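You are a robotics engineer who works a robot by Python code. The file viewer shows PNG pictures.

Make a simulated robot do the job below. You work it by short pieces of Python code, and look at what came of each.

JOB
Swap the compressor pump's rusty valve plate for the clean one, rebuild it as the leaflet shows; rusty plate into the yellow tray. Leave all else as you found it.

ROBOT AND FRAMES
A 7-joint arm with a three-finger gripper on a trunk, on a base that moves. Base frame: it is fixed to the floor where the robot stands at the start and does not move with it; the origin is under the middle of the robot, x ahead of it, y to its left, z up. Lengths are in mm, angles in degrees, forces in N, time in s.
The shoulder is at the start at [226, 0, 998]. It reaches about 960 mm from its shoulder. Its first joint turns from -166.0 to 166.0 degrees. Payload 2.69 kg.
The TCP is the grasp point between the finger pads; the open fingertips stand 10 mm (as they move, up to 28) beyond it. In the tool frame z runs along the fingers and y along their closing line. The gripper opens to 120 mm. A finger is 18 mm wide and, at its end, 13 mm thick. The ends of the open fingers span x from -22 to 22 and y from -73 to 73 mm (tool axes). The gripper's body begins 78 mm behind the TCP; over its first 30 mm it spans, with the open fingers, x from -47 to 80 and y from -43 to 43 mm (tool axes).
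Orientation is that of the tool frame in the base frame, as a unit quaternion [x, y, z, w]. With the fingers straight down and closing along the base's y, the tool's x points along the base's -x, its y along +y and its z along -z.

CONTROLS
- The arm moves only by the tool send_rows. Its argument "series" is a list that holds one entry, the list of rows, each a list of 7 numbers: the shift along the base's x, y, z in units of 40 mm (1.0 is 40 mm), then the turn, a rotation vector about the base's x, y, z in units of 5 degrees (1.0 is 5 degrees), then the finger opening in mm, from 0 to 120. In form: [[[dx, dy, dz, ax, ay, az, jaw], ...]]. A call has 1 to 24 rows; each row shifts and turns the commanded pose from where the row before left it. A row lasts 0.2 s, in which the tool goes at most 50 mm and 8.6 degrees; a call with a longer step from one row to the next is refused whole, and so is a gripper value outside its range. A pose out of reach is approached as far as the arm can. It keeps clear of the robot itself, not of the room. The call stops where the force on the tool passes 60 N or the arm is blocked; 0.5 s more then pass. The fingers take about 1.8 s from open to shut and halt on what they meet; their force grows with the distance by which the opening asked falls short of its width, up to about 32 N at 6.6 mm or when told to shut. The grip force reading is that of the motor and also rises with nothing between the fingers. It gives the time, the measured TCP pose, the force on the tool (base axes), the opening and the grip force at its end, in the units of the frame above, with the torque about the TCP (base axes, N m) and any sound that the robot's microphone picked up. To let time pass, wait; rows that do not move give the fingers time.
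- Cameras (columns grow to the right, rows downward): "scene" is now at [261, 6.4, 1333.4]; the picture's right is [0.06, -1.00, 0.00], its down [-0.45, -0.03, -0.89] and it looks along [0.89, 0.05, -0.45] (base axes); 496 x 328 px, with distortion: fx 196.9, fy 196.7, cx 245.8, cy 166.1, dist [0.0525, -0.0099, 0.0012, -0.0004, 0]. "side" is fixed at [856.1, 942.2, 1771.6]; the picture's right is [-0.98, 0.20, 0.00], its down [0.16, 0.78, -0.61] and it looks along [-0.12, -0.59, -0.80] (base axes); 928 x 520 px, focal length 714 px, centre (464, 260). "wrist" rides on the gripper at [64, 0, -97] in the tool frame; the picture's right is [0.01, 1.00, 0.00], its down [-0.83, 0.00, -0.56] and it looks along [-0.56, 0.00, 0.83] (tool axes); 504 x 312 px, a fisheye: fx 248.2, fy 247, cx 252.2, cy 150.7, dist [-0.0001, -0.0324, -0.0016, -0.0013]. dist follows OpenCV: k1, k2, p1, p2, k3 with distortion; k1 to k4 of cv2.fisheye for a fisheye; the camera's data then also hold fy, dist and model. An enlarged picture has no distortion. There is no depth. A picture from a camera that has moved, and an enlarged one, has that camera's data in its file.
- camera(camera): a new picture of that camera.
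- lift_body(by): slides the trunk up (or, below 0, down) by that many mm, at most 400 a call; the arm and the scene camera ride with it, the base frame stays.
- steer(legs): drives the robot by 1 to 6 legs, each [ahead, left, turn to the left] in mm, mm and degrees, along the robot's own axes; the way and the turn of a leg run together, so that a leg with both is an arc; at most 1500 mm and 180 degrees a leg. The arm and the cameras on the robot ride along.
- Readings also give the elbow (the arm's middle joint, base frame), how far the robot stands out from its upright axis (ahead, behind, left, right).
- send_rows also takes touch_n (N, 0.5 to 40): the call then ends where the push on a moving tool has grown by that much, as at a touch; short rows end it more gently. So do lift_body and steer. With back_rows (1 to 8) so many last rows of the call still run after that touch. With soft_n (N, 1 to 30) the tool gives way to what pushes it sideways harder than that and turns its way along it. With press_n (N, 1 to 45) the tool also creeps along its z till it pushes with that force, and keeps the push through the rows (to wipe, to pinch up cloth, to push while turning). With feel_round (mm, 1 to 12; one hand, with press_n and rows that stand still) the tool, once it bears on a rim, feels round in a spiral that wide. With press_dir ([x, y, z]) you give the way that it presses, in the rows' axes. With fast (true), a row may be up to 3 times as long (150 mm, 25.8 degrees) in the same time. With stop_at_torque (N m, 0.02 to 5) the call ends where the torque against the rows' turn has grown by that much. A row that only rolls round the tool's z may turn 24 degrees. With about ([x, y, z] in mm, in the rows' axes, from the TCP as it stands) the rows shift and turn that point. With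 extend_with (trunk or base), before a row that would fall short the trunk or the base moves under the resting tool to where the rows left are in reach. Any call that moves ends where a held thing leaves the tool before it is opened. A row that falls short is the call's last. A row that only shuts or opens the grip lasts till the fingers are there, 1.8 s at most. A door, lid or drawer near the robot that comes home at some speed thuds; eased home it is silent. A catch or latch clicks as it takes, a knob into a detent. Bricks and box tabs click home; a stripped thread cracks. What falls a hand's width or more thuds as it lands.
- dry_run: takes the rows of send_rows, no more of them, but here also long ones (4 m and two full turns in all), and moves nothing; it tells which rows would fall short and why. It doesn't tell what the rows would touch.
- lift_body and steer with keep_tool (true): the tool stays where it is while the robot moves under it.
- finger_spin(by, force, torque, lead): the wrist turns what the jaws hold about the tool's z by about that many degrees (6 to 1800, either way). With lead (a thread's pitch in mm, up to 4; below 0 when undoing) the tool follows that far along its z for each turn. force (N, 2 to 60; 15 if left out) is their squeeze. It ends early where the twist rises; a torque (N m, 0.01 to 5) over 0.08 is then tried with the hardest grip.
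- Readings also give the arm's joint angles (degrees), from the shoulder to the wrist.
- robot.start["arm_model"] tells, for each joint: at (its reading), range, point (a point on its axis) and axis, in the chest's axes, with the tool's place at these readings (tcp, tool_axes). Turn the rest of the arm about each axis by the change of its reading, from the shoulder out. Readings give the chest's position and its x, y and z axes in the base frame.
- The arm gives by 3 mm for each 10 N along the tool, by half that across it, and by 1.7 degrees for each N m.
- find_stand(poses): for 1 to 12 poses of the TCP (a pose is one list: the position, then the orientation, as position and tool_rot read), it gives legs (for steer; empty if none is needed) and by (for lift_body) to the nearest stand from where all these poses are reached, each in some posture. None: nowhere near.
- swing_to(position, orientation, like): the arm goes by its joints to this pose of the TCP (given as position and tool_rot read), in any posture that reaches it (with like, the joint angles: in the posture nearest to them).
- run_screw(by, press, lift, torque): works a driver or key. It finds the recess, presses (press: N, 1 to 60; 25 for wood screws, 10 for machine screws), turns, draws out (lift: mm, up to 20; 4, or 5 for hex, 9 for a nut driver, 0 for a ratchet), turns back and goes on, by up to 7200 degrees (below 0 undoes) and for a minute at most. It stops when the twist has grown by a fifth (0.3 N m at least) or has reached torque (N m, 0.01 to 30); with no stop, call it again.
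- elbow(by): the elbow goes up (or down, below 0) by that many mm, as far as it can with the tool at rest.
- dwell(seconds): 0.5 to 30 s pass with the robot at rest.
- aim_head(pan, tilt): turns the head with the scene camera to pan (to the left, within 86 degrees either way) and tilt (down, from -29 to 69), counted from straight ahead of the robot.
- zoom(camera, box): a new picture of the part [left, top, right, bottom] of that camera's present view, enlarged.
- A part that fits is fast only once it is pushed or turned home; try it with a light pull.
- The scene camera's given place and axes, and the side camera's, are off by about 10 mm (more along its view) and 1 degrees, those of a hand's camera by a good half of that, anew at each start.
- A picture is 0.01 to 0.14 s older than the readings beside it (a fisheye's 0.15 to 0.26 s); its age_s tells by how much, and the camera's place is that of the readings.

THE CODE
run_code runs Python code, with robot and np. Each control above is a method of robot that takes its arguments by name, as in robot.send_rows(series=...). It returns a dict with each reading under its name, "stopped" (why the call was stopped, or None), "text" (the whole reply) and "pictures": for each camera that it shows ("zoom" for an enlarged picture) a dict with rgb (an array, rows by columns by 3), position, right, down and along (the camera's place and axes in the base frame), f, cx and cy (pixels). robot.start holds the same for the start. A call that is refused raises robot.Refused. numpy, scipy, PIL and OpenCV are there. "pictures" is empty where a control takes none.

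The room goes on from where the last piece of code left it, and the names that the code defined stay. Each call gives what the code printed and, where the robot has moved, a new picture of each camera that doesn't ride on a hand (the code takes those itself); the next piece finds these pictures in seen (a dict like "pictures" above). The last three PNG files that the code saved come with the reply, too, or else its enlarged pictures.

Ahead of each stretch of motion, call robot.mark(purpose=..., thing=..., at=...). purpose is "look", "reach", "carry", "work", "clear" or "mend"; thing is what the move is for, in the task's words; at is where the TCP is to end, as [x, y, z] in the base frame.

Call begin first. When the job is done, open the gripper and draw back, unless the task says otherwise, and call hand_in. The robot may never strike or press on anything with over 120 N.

Request:
begin()

```text
The code runs in /workdir/runs/start0.
time_s: 0.0
position: [229.2, 351.6, 1105.1]
tool_rot: [0.0, 1.0, 0.0, 0.0]
wrist_force: [-0.1, 0.4, -0.3]
torque: [-0.01, -0.02, 0.02]
grip_width: 120.0
grip_force: 0.0
joint angles: [-21.9, 122.4, -56.3, 105.5, -47.6, 107.9, -35.6]
elbow: [486.6, 136.9, 1209.1]
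trunk travel left (down, up): [-575.0, 38.0]
robot x, y, heading: [-3.7, 0.3, 0.2]
stands out: [561.0, 306.0, 434.0, 306.0]
chest position: [125.4, 0.1, 997.7]
chest axes: [[1.0, 0.0, 0.0], [0.0, 1.0, 0.0], [0.0, 0.0, 1.0]]
head pan, tilt: [3.5, 26.5]
at 0 s; pictures: scene, side
```

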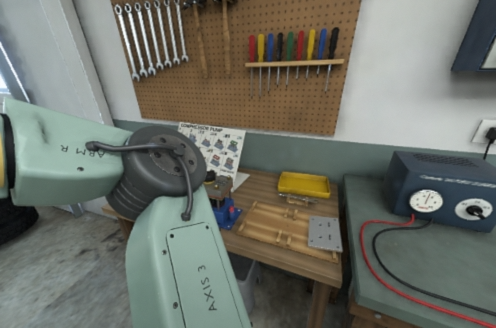

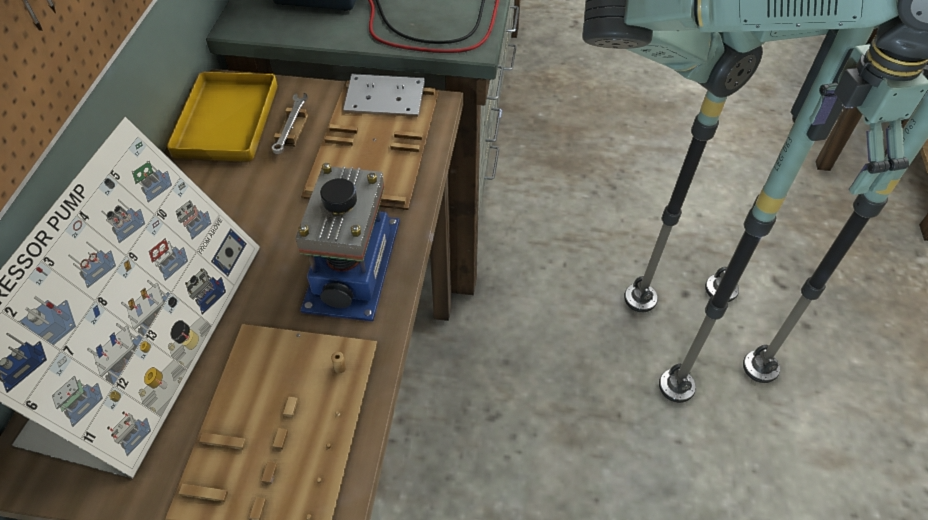

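```python
import numpy as np, cv2, json
from PIL import Image
print(robot.start.keys())
print(robot.start['arm_model'])
for k,v in robot.start['pictures'].items():
    print(k, {kk:(vv if kk!='rgb' else vv.shape) for kk,vv in v.items()})
def Z(cam,box,name):
    r=robot.zoom(camera=cam,box=box)
    p=r['pictures']['zoom']
    Image.fromarray(np.array(p['rgb'],dtype=np.uint8)).save(name)
    print(name,p['rgb'].shape,{kk:vv for kk,vv in p.items() if kk!='rgb'})
    return p
a=Z('side',[0,110,270,490],'leaf.png')
b=Z('side',[260,140,440,330],'pump.png')
c=Z('side',[150,50,470,220],'far.png')
```

```text
dict_keys(['stopped', 'text', 'time_s', 'position', 'tool_rot', 'wrist_force', 'torque', 'grip_width', 'grip_force', 'joint angles', 'elbow', 'trunk travel left (down, up)', 'robot x, y, heading', 'stands out', 'chest position', 'chest axes', 'head pan, tilt', 'pictures', 'arm_model'])
{'at': [-21.9, 122.43, -56.3, 105.48, -47.55, 107.94, -35.56], 'range': [[-164.0, 164.0], [-66.0, 124.0], [-147.0, 147.0], [2.0, 147.0], [-164.0, 164.0], [-115.0, 115.0], [-172.0, 172.0]], 'point': [[100.0, 0.0, 100.0], [100.0, 0.0, 0.0], [184.6, 34.0, 57.9], [361.2, 136.7, 209.6], [293.2, 217.3, 267.7], [103.7, 352.6, 343.2], [103.6, 352.6, 273.2]], 'axis': [[0.0, 0.0, -1.0], [0.373, -0.9278, 0.0], [0.7832, 0.3148, 0.5362], [-0.2069, -0.6812, 0.7022], [-0.7741, 0.5529, 0.3082], [-0.5811, -0.8138, 0.0004], [-0.0005, -0.0001, -1.0]], 'slides': [False, False, False, False, False, False, False], 'tcp': [103.6, 352.6, 107.8], 'tool_axes': [[-1.0, -0.0005, 0.0005], [-0.0005, 1.0, -0.0001], [-0.0005, -0.0001, -1.0]]}
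scene {'position': array([ 261. ,    6.4, 1333.4]), 'right': array([ 0.0607, -0.9982,  0.    ]), 'down': array([-0.4459, -0.0271, -0.8947]), 'along': array([ 0.893 ,  0.0543, -0.4467]), 'f': 196.9, 'cx': 245.8, 'cy': 166.1, 'fy': 196.7, 'dist': array([ 0.0525, -0.0099,  0.0012, -0.0004,  0.    ]), 'model': 'radial', 'age_s': 0.039, 'rgb': (328, 496, 3)}
wrist {'position': array([ 165.7,  351.2, 1203. ]), 'right': array([-0.0061,  1.    , -0.0024]), 'down': array([0.8314, 0.0064, 0.5556]), 'along': array([ 0.5556,  0.0013, -0.8314]), 'f': 248.2, 'cx': 252.2, 'cy': 150.7, 'fy': 247.0, 'dist': array([-0.0001, -0.0324, -0.0016, -0.0013]), 'model': 'fisheye', 'age_s': 0.23, 'rgb': (312, 504, 3)}
side {'position': array([ 856.1,  942.2, 1771.6]), 'right': array([-0.9807,  0.1958,  0.    ]), 'down': array([ 0.1556,  0.7796, -0.6066]), 'along': array([-0.1188, -0.5949, -0.795 ]), 'f': 714.3, 'cx': 464.0, 'cy': 260.0, 'age_s': 0.071, 'rgb': (520, 928, 3)}
leaf.png (520, 928, 3) {'position': array([ 856.1,  942.2, 1771.6]), 'right': array([-0.9807,  0.1958,  0.    ]), 'down': array([ 0.1556,  0.7796, -0.6066]), 'along': array([-0.1188, -0.5949, -0.795 ]), 'f': 977.5, 'cx': 634.9, 'cy': 205.3, 'age_s': 0.071}
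pump.png (520, 928, 3) {'position': array([ 856.1,  942.2, 1771.6]), 'right': array([-0.9807,  0.1958,  0.    ]), 'down': array([ 0.1556,  0.7796, -0.6066]), 'along': array([-0.1188, -0.5949, -0.795 ]), 'f': 1955.0, 'cx': 776.0, 'cy': 328.4, 'age_s': 0.071}
far.png (520, 928, 3) {'position': array([ 856.1,  942.2, 1771.6]), 'right': array([-0.9807,  0.1958,  0.    ]), 'down': array([ 0.1556,  0.7796, -0.6066]), 'along': array([-0.1188, -0.5949, -0.795 ]), 'f': 2071.6, 'cx': 910.6, 'cy': 622.5, 'age_s': 0.071}
at 0 s; pictures: leaf.png, pump.png, far.png
```

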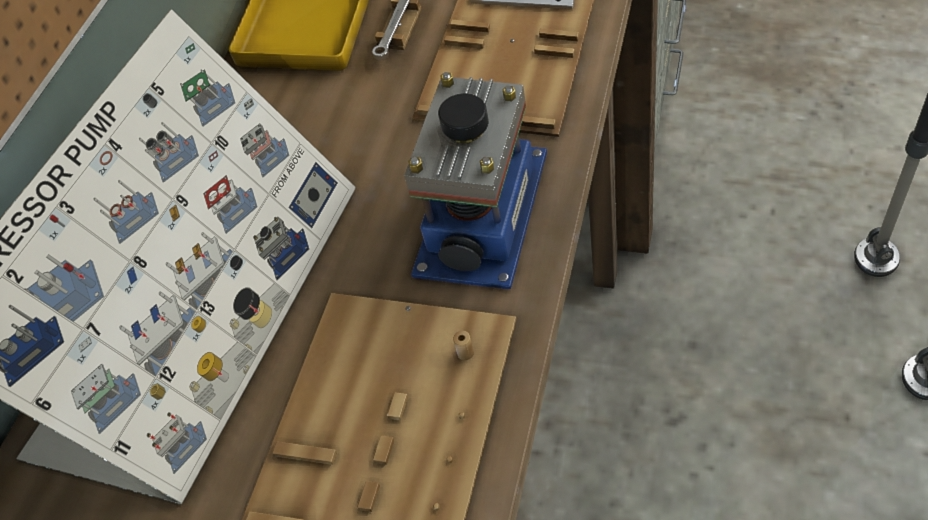

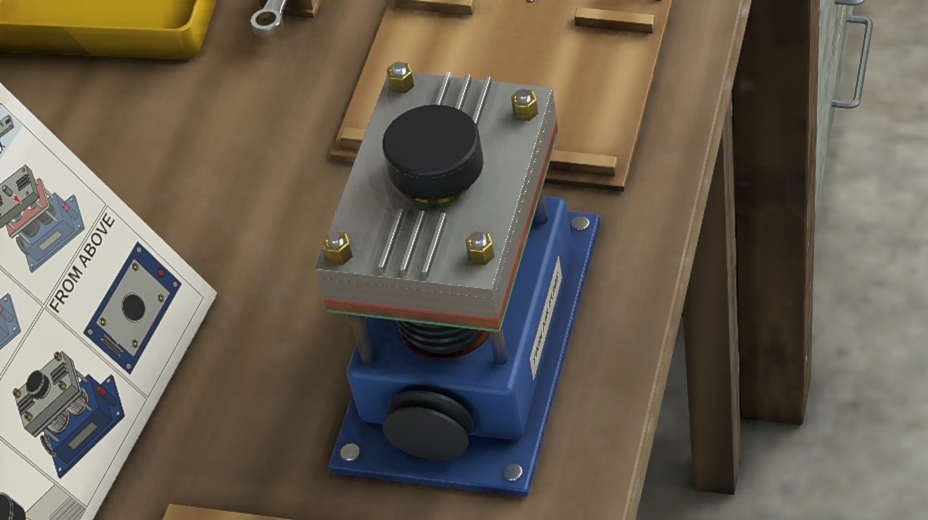

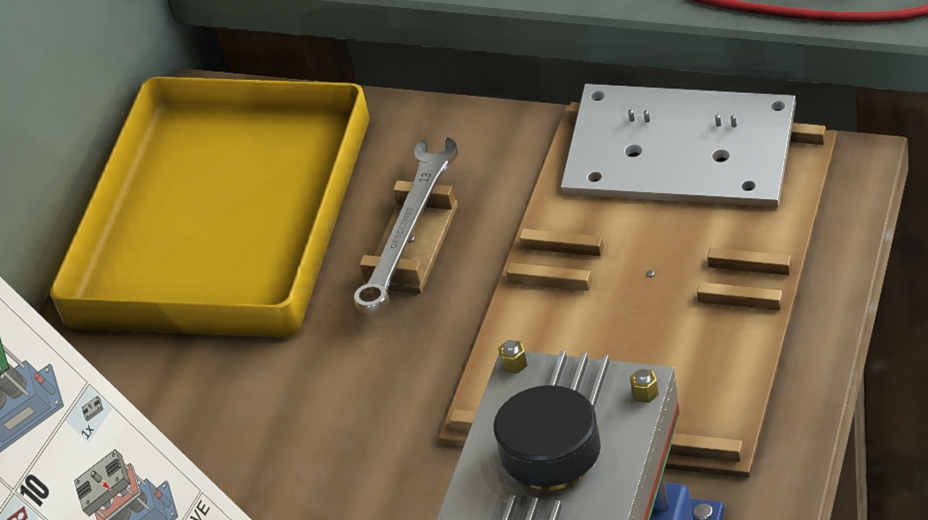

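```python
def zoomp(cam,box):
    return robot.zoom(camera=cam,box=box)['pictures']['zoom']
def mosaic(cam,box,s=6):
    base=robot.camera(camera=cam)['pictures'][cam]
    H,W=base['rgb'].shape[:2]
    w,h=W/s,H/s
    l,t,r,b=box
    out=np.zeros((int((b-t)*s),int((r-l)*s),3),np.uint8)
    ys=np.arange(t,b,h*0.9); xs=np.arange(l,r,w*0.9)
    for y in ys:
        for x in xs:
            x0=min(x,W-w); y0=min(y,H-h)
            p=zoomp(cam,[float(x0),float(y0),float(x0+w),float(y0+h)])
            k=base['f']*s/p['f']
            # zoom px -> mosaic px
            M=np.array([[k,0,(base['cx']-l)*s-k*p['cx']],[0,k,(base['cy']-t)*s-k*p['cy']]])
            im=cv2.warpAffine(np.array(p['rgb'],np.uint8),M,(out.shape[1],out.shape[0]))
            m=cv2.warpAffine(np.ones(p['rgb'].shape[:2],np.uint8)*255,M,(out.shape[1],out.shape[0]))>250
            out[m]=im[m]
    return out
mo=mosaic('side',[0,110,270,490])
src=(np.array([[-45,325],[126,117],[260,246],[133,477]],float)-[0,110])*6
dst=np.array([[0,0],[2100,0],[2100,1500],[0,1500]],float)
Hm=cv2.getPerspectiveTransform(src.astype(np.float32),dst.astype(np.float32))
lf=cv2.warpPerspective(mo,Hm,(2100,1500),flags=cv2.INTER_CUBIC)
Image.fromarray(lf).save('leaf_rect.png')
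```

```text
at 0 s; pictures: none, as the robot has not moved
```

View /workdir/runs/start0/leaf_rect.png

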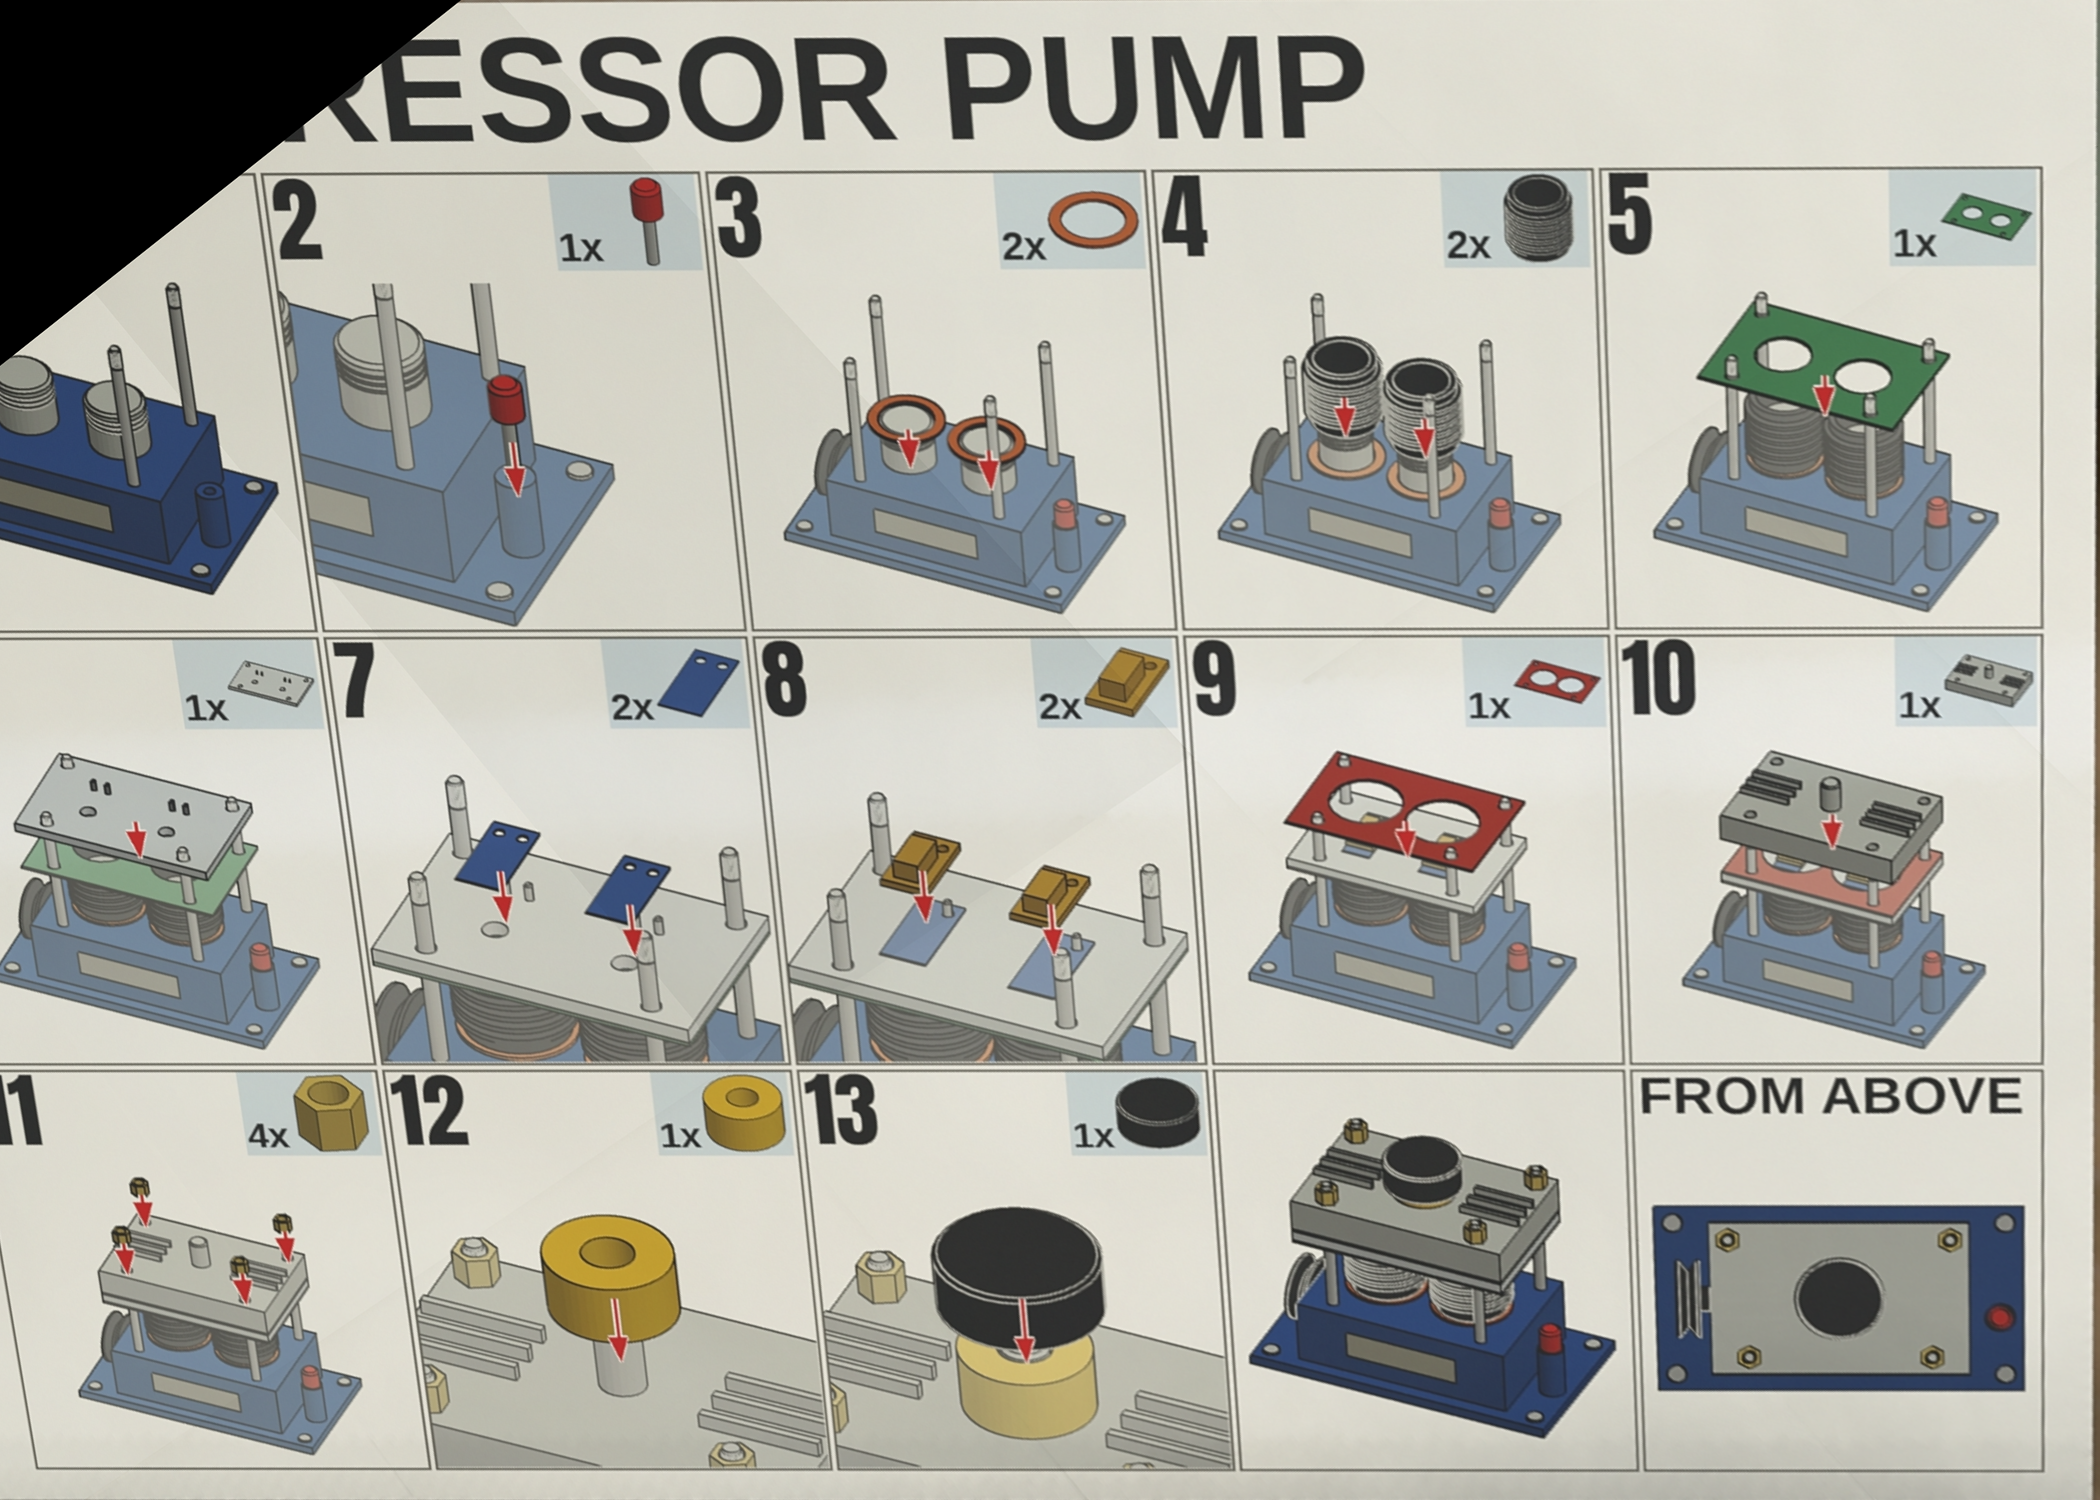

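```python
mo2=mosaic('side',[150,50,470,340],6)
Image.fromarray(mo2).save('m_far.png')
mo3=mosaic('side',[150,310,400,520],6)
Image.fromarray(mo3).save('m_near.png')
p=zoomp('scene',[170,120,350,290]); Image.fromarray(np.array(p['rgb'],np.uint8)).resize((1488,984),Image.LANCZOS).save('sc.png')
print({k:v for k,v in p.items() if k!='rgb'},p['rgb'].shape)
```

```text
{'position': array([ 261. ,    6.4, 1333.4]), 'right': array([ 0.0607, -0.9982,  0.    ]), 'down': array([-0.4459, -0.0271, -0.8947]), 'along': array([ 0.893 ,  0.0543, -0.4467]), 'f': 381.1, 'cx': 221.2, 'cy': 89.0, 'age_s': 0.039} (324, 496, 3)
at 0 s; pictures: m_far.png, m_near.png, sc.png
```

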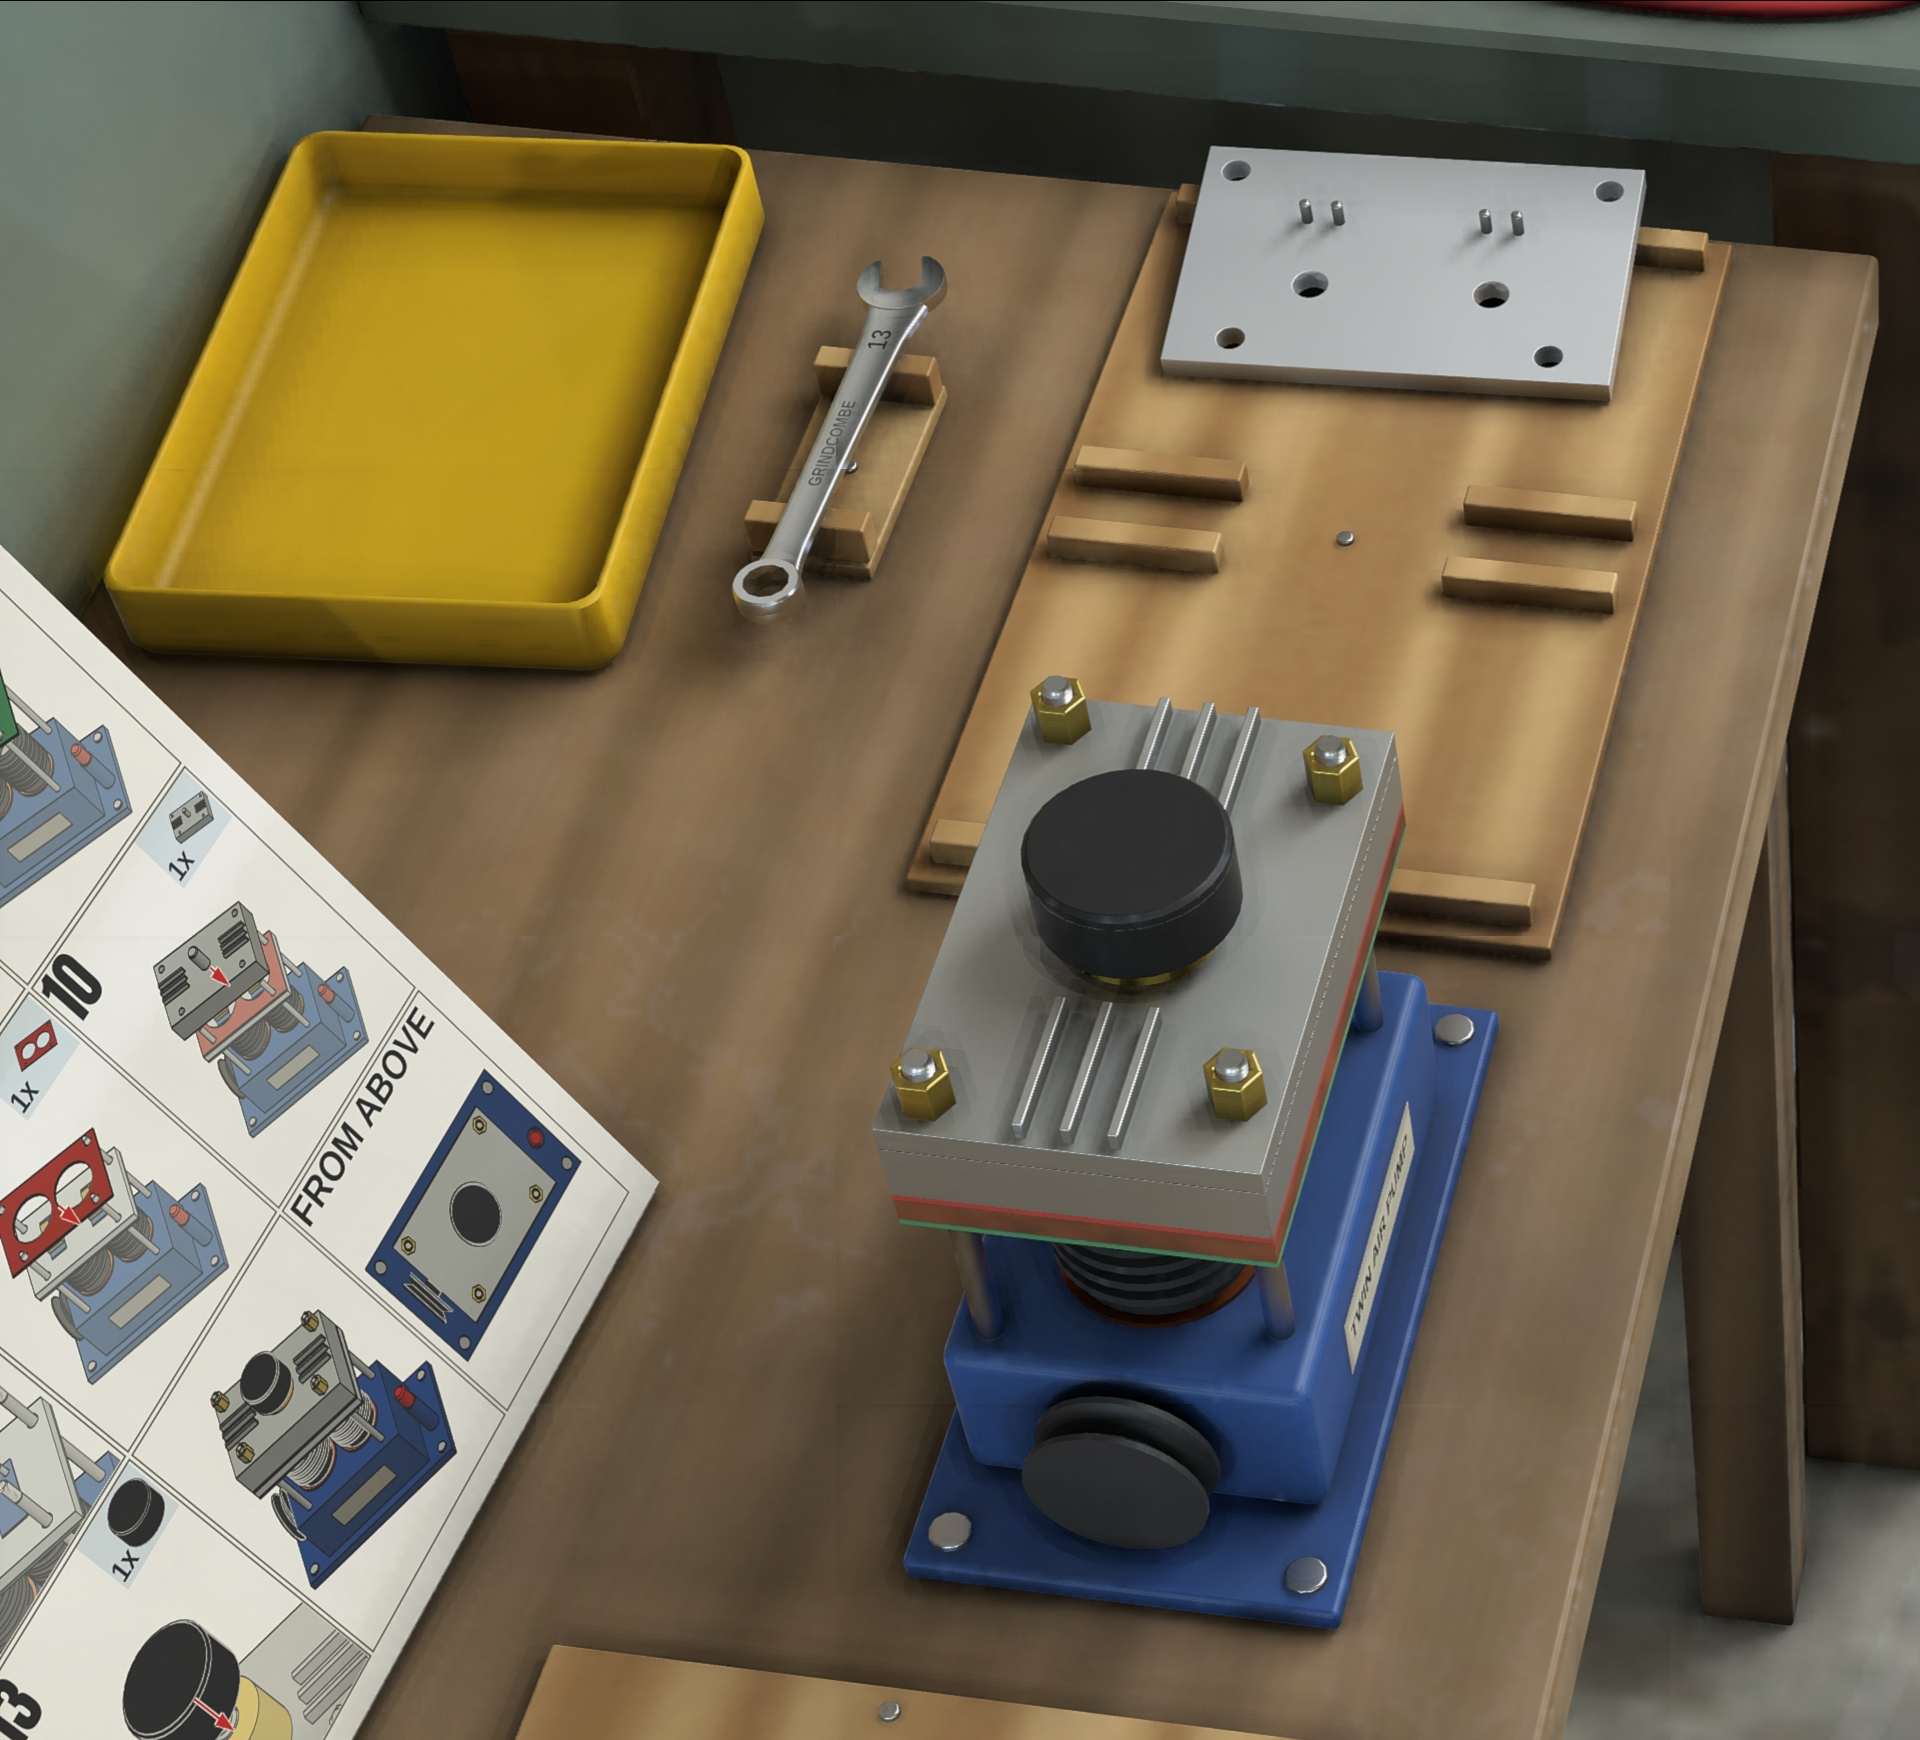

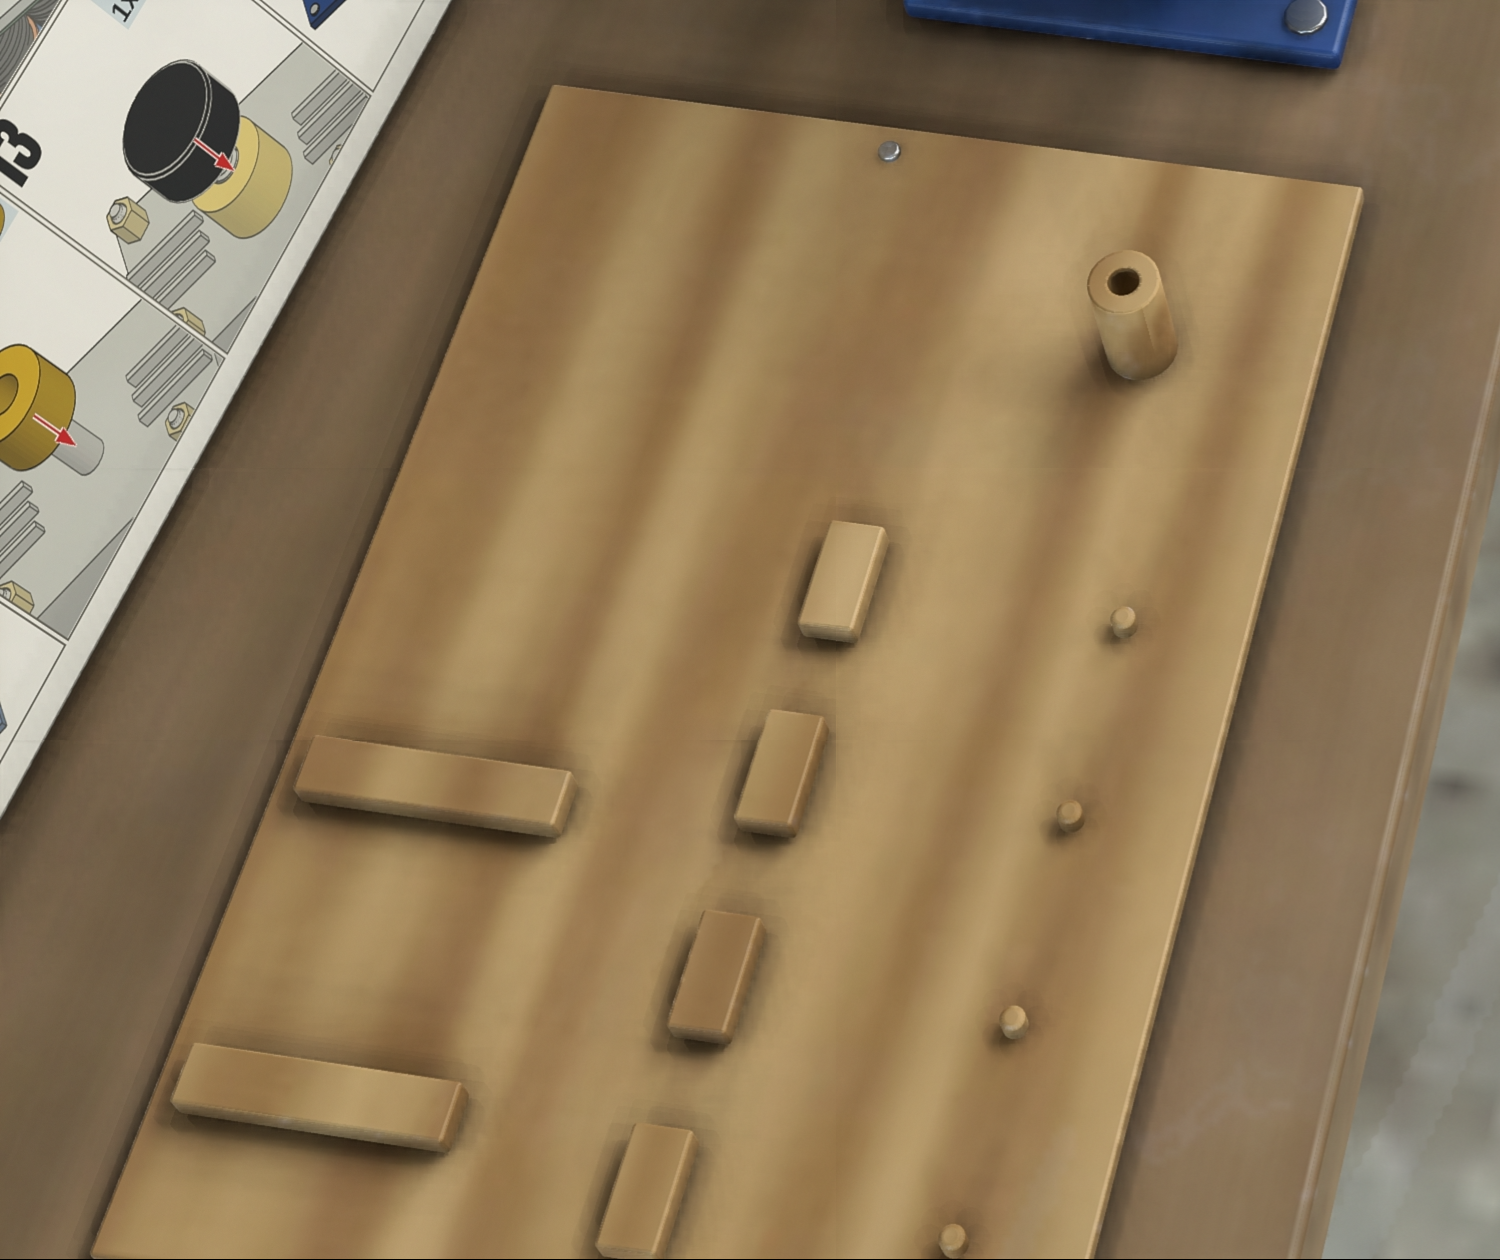

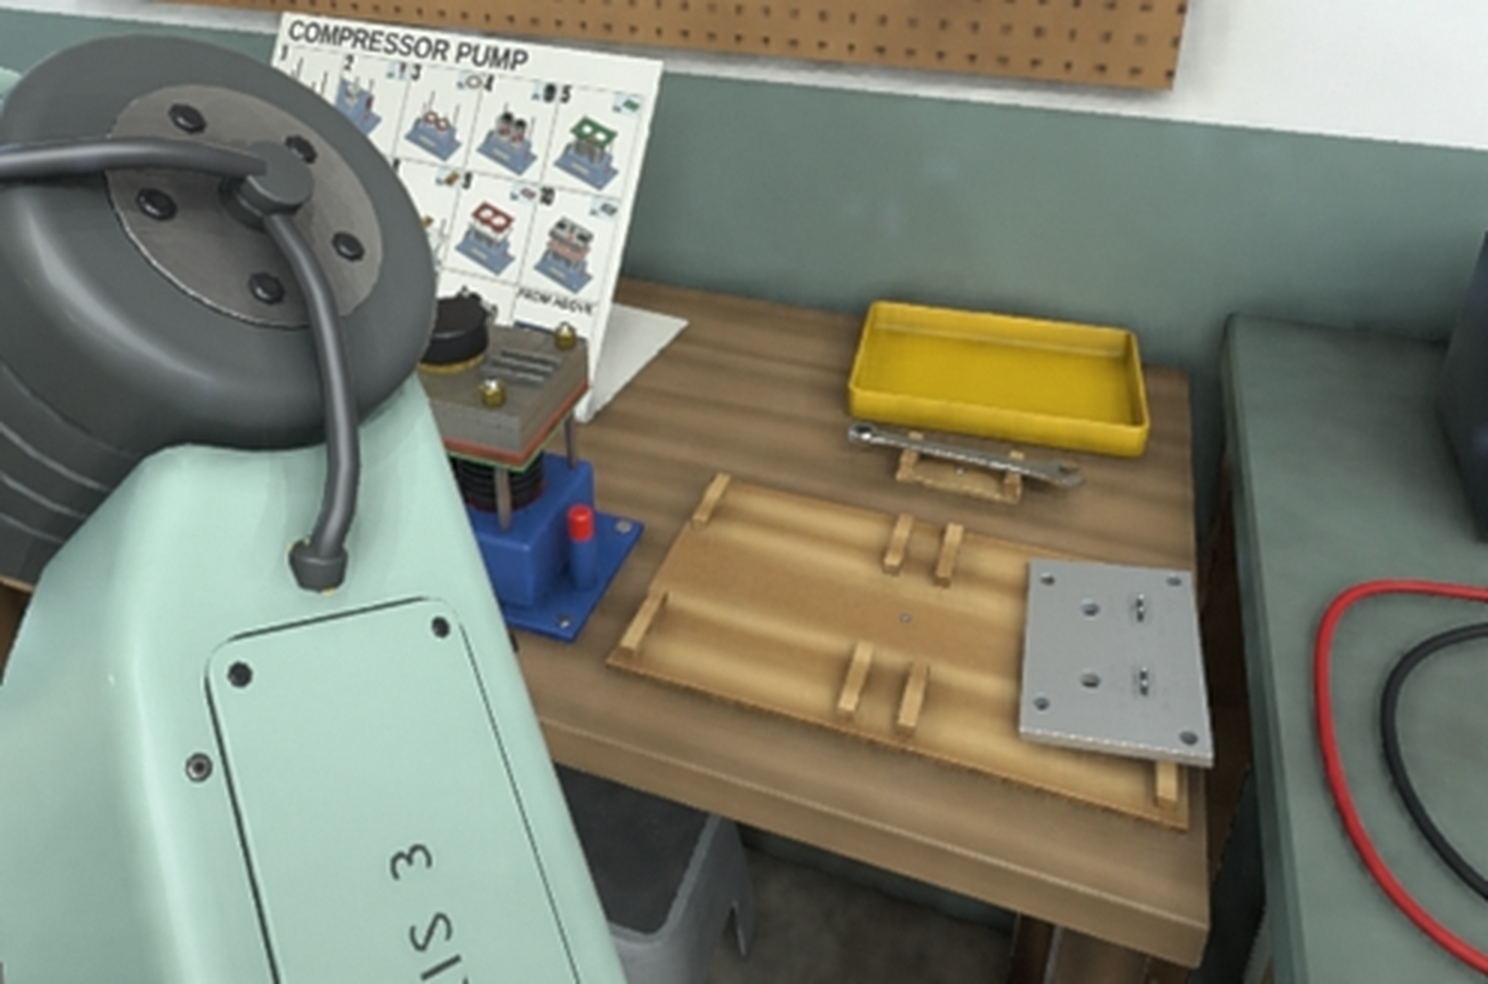

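View /workdir/runs/start0/m_far.png

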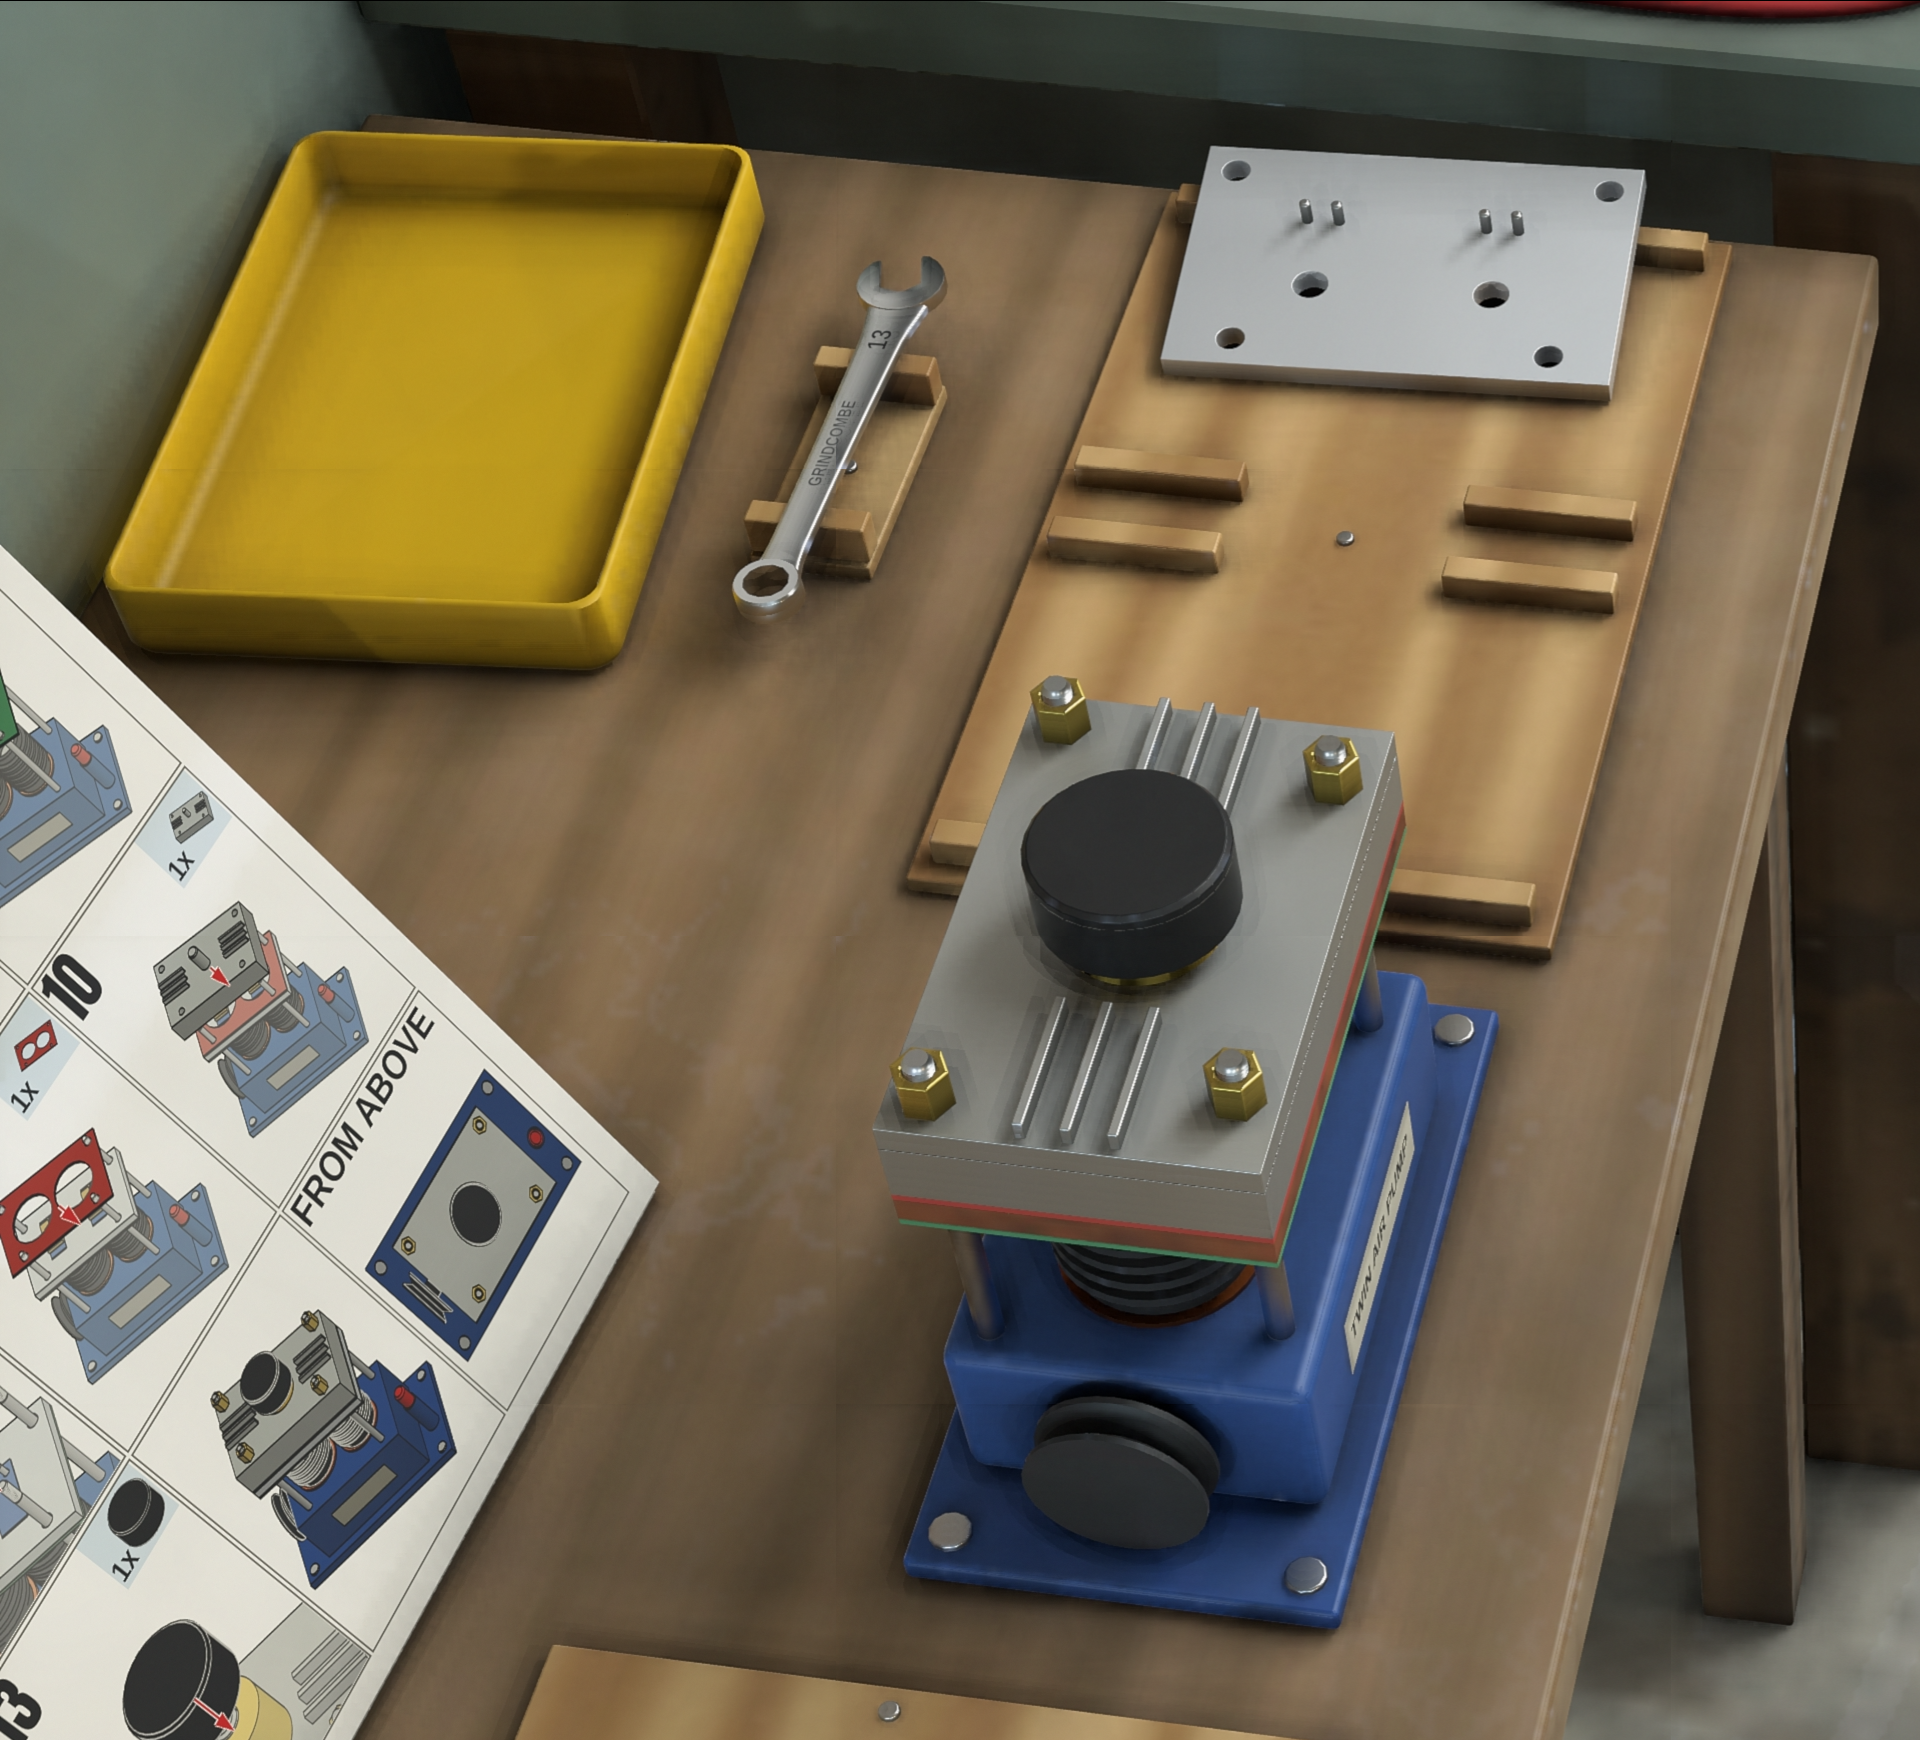

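View /workdir/runs/start0/m_near.png

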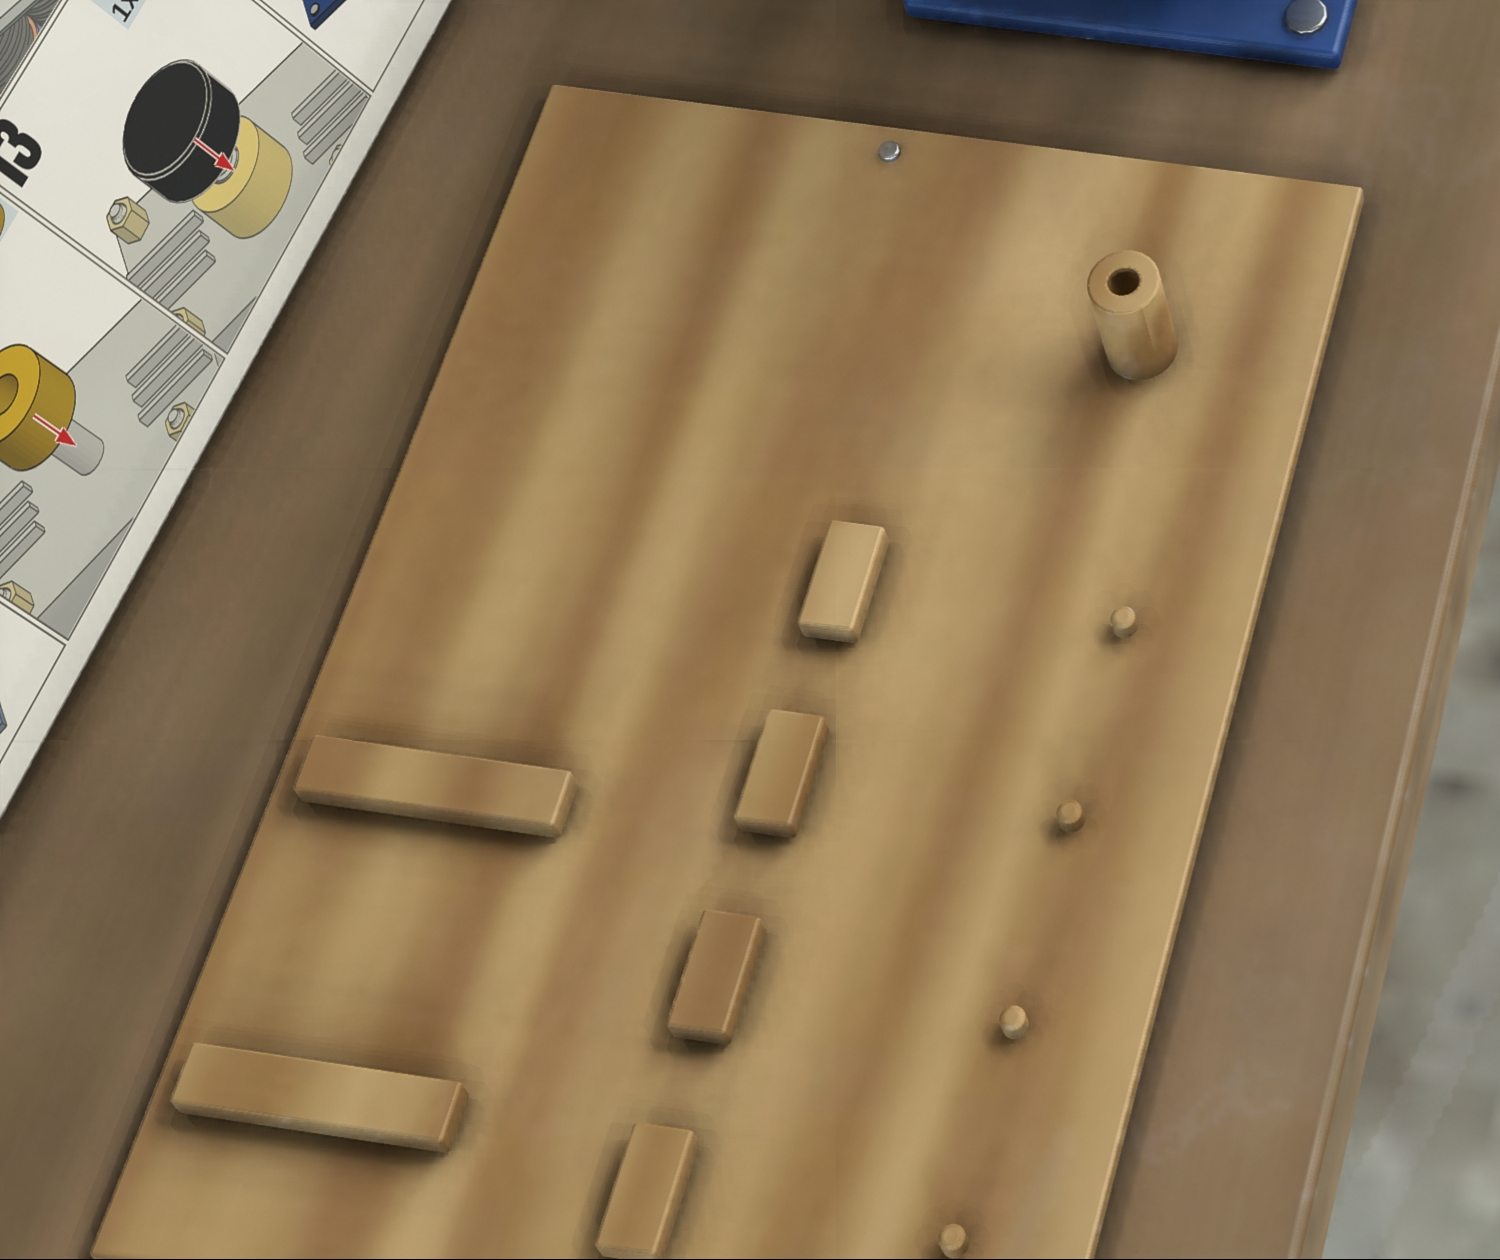

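```python
def ray(p,u,v):
    d=np.array(p['along'])+np.array(p['right'])*(u-p['cx'])/p['f']+np.array(p['down'])*(v-p['cy'])/p.get('fy',p['f'])
    return np.array(p['position'],float),d/np.linalg.norm(d)
def tri(rs):
    A=np.zeros((3,3));b=np.zeros(3)
    for o,d in rs:
        M=np.eye(3)-np.outer(d,d);A+=M;b+=M@o
    X=np.linalg.solve(A,b)
    return X,[float(np.linalg.norm(np.cross(X-o,d))) for o,d in rs]
def onz(r,z):
    o,d=r; return o+d*(z-o[2])/d[2]
def proj(p,X):
    v=np.array(X,float)-p['position']; z=v@p['along']
    return np.array([p['cx']+p['f']*(v@p['right'])/z,p['cy']+p.get('fy',p['f'])*(v@p['down'])/z])
def mos(cam,box,s=6):
    """pinhole mosaic with camera data; box in undistorted base px"""
    base=robot.camera(camera=cam)['pictures'][cam]
    H,W=base['rgb'].shape[:2]
    w,h=W/s,H/s
    l,t,r,b=box
    out=np.zeros((int((b-t)*s),int((r-l)*s),3),np.uint8)
    F=base['f']*s; CX=(base['cx']-l)*s; CY=(base['cy']-t)*s
    nx=max(1,int(np.ceil((r-l-w*0.9)/(w*0.8)))+1); ny=max(1,int(np.ceil((b-t-h*0.9)/(h*0.8)))+1)
    for y in np.linspace(t-h*.05,b-h*.95,ny):
        for x in np.linspace(l-w*.05,r-w*.95,nx):
            x0=max(0,min(x,W-w)); y0=max(0,min(y,H-h))
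            p=zoomp(cam,[float(x0),float(y0),float(x0+w),float(y0+h)])
            Rp=np.array([p['right'],p['down'],p['along']]); Rb=np.array([base['right'],base['down'],base['along']])
            Kp=np.array([[p['f'],0,p['cx']],[0,p.get('fy',p['f']),p['cy']],[0,0,1]]); Kb=np.array([[F,0,CX],[0,F,CY],[0,0,1]])
            M=Kb@Rb@np.linalg.inv(Rp)@np.linalg.inv(Kp)
            im=cv2.warpPerspective(np.array(p['rgb'],np.uint8),M,(out.shape[1],out.shape[0]))
            m=cv2.warpPerspective(np.ones(p['rgb'].shape[:2],np.uint8)*255,M,(out.shape[1],out.shape[0]))>250
            out[m]=im[m]
    return dict(rgb=out,position=np.array(base['position']),right=np.array(base['right']),down=np.array(base['down']),along=np.array(base['along']),f=F,cx=CX,cy=CY)
def save(p,name,k=1):
    im=Image.fromarray(np.array(p['rgb'] if isinstance(p,dict) else p,np.uint8))
    if k!=1: im=im.resize((int(im.width*k),int(im.height*k)),Image.LANCZOS)
    im.save(name)
S0=mos('scene',[195,160,350,295]); save(S0,'S0.png',1.5)
sd=robot.start['pictures']['side']
F0=dict(rgb=mo2,position=sd['position'],right=sd['right'],down=sd['down'],along=sd['along'],f=sd['f']*6,cx=(sd['cx']-150)*6,cy=(sd['cy']-50)*6)
N0=dict(F0,rgb=mo3,cy=(sd['cy']-310)*6)
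```

```text
at 0 s; pictures: S0.png
```

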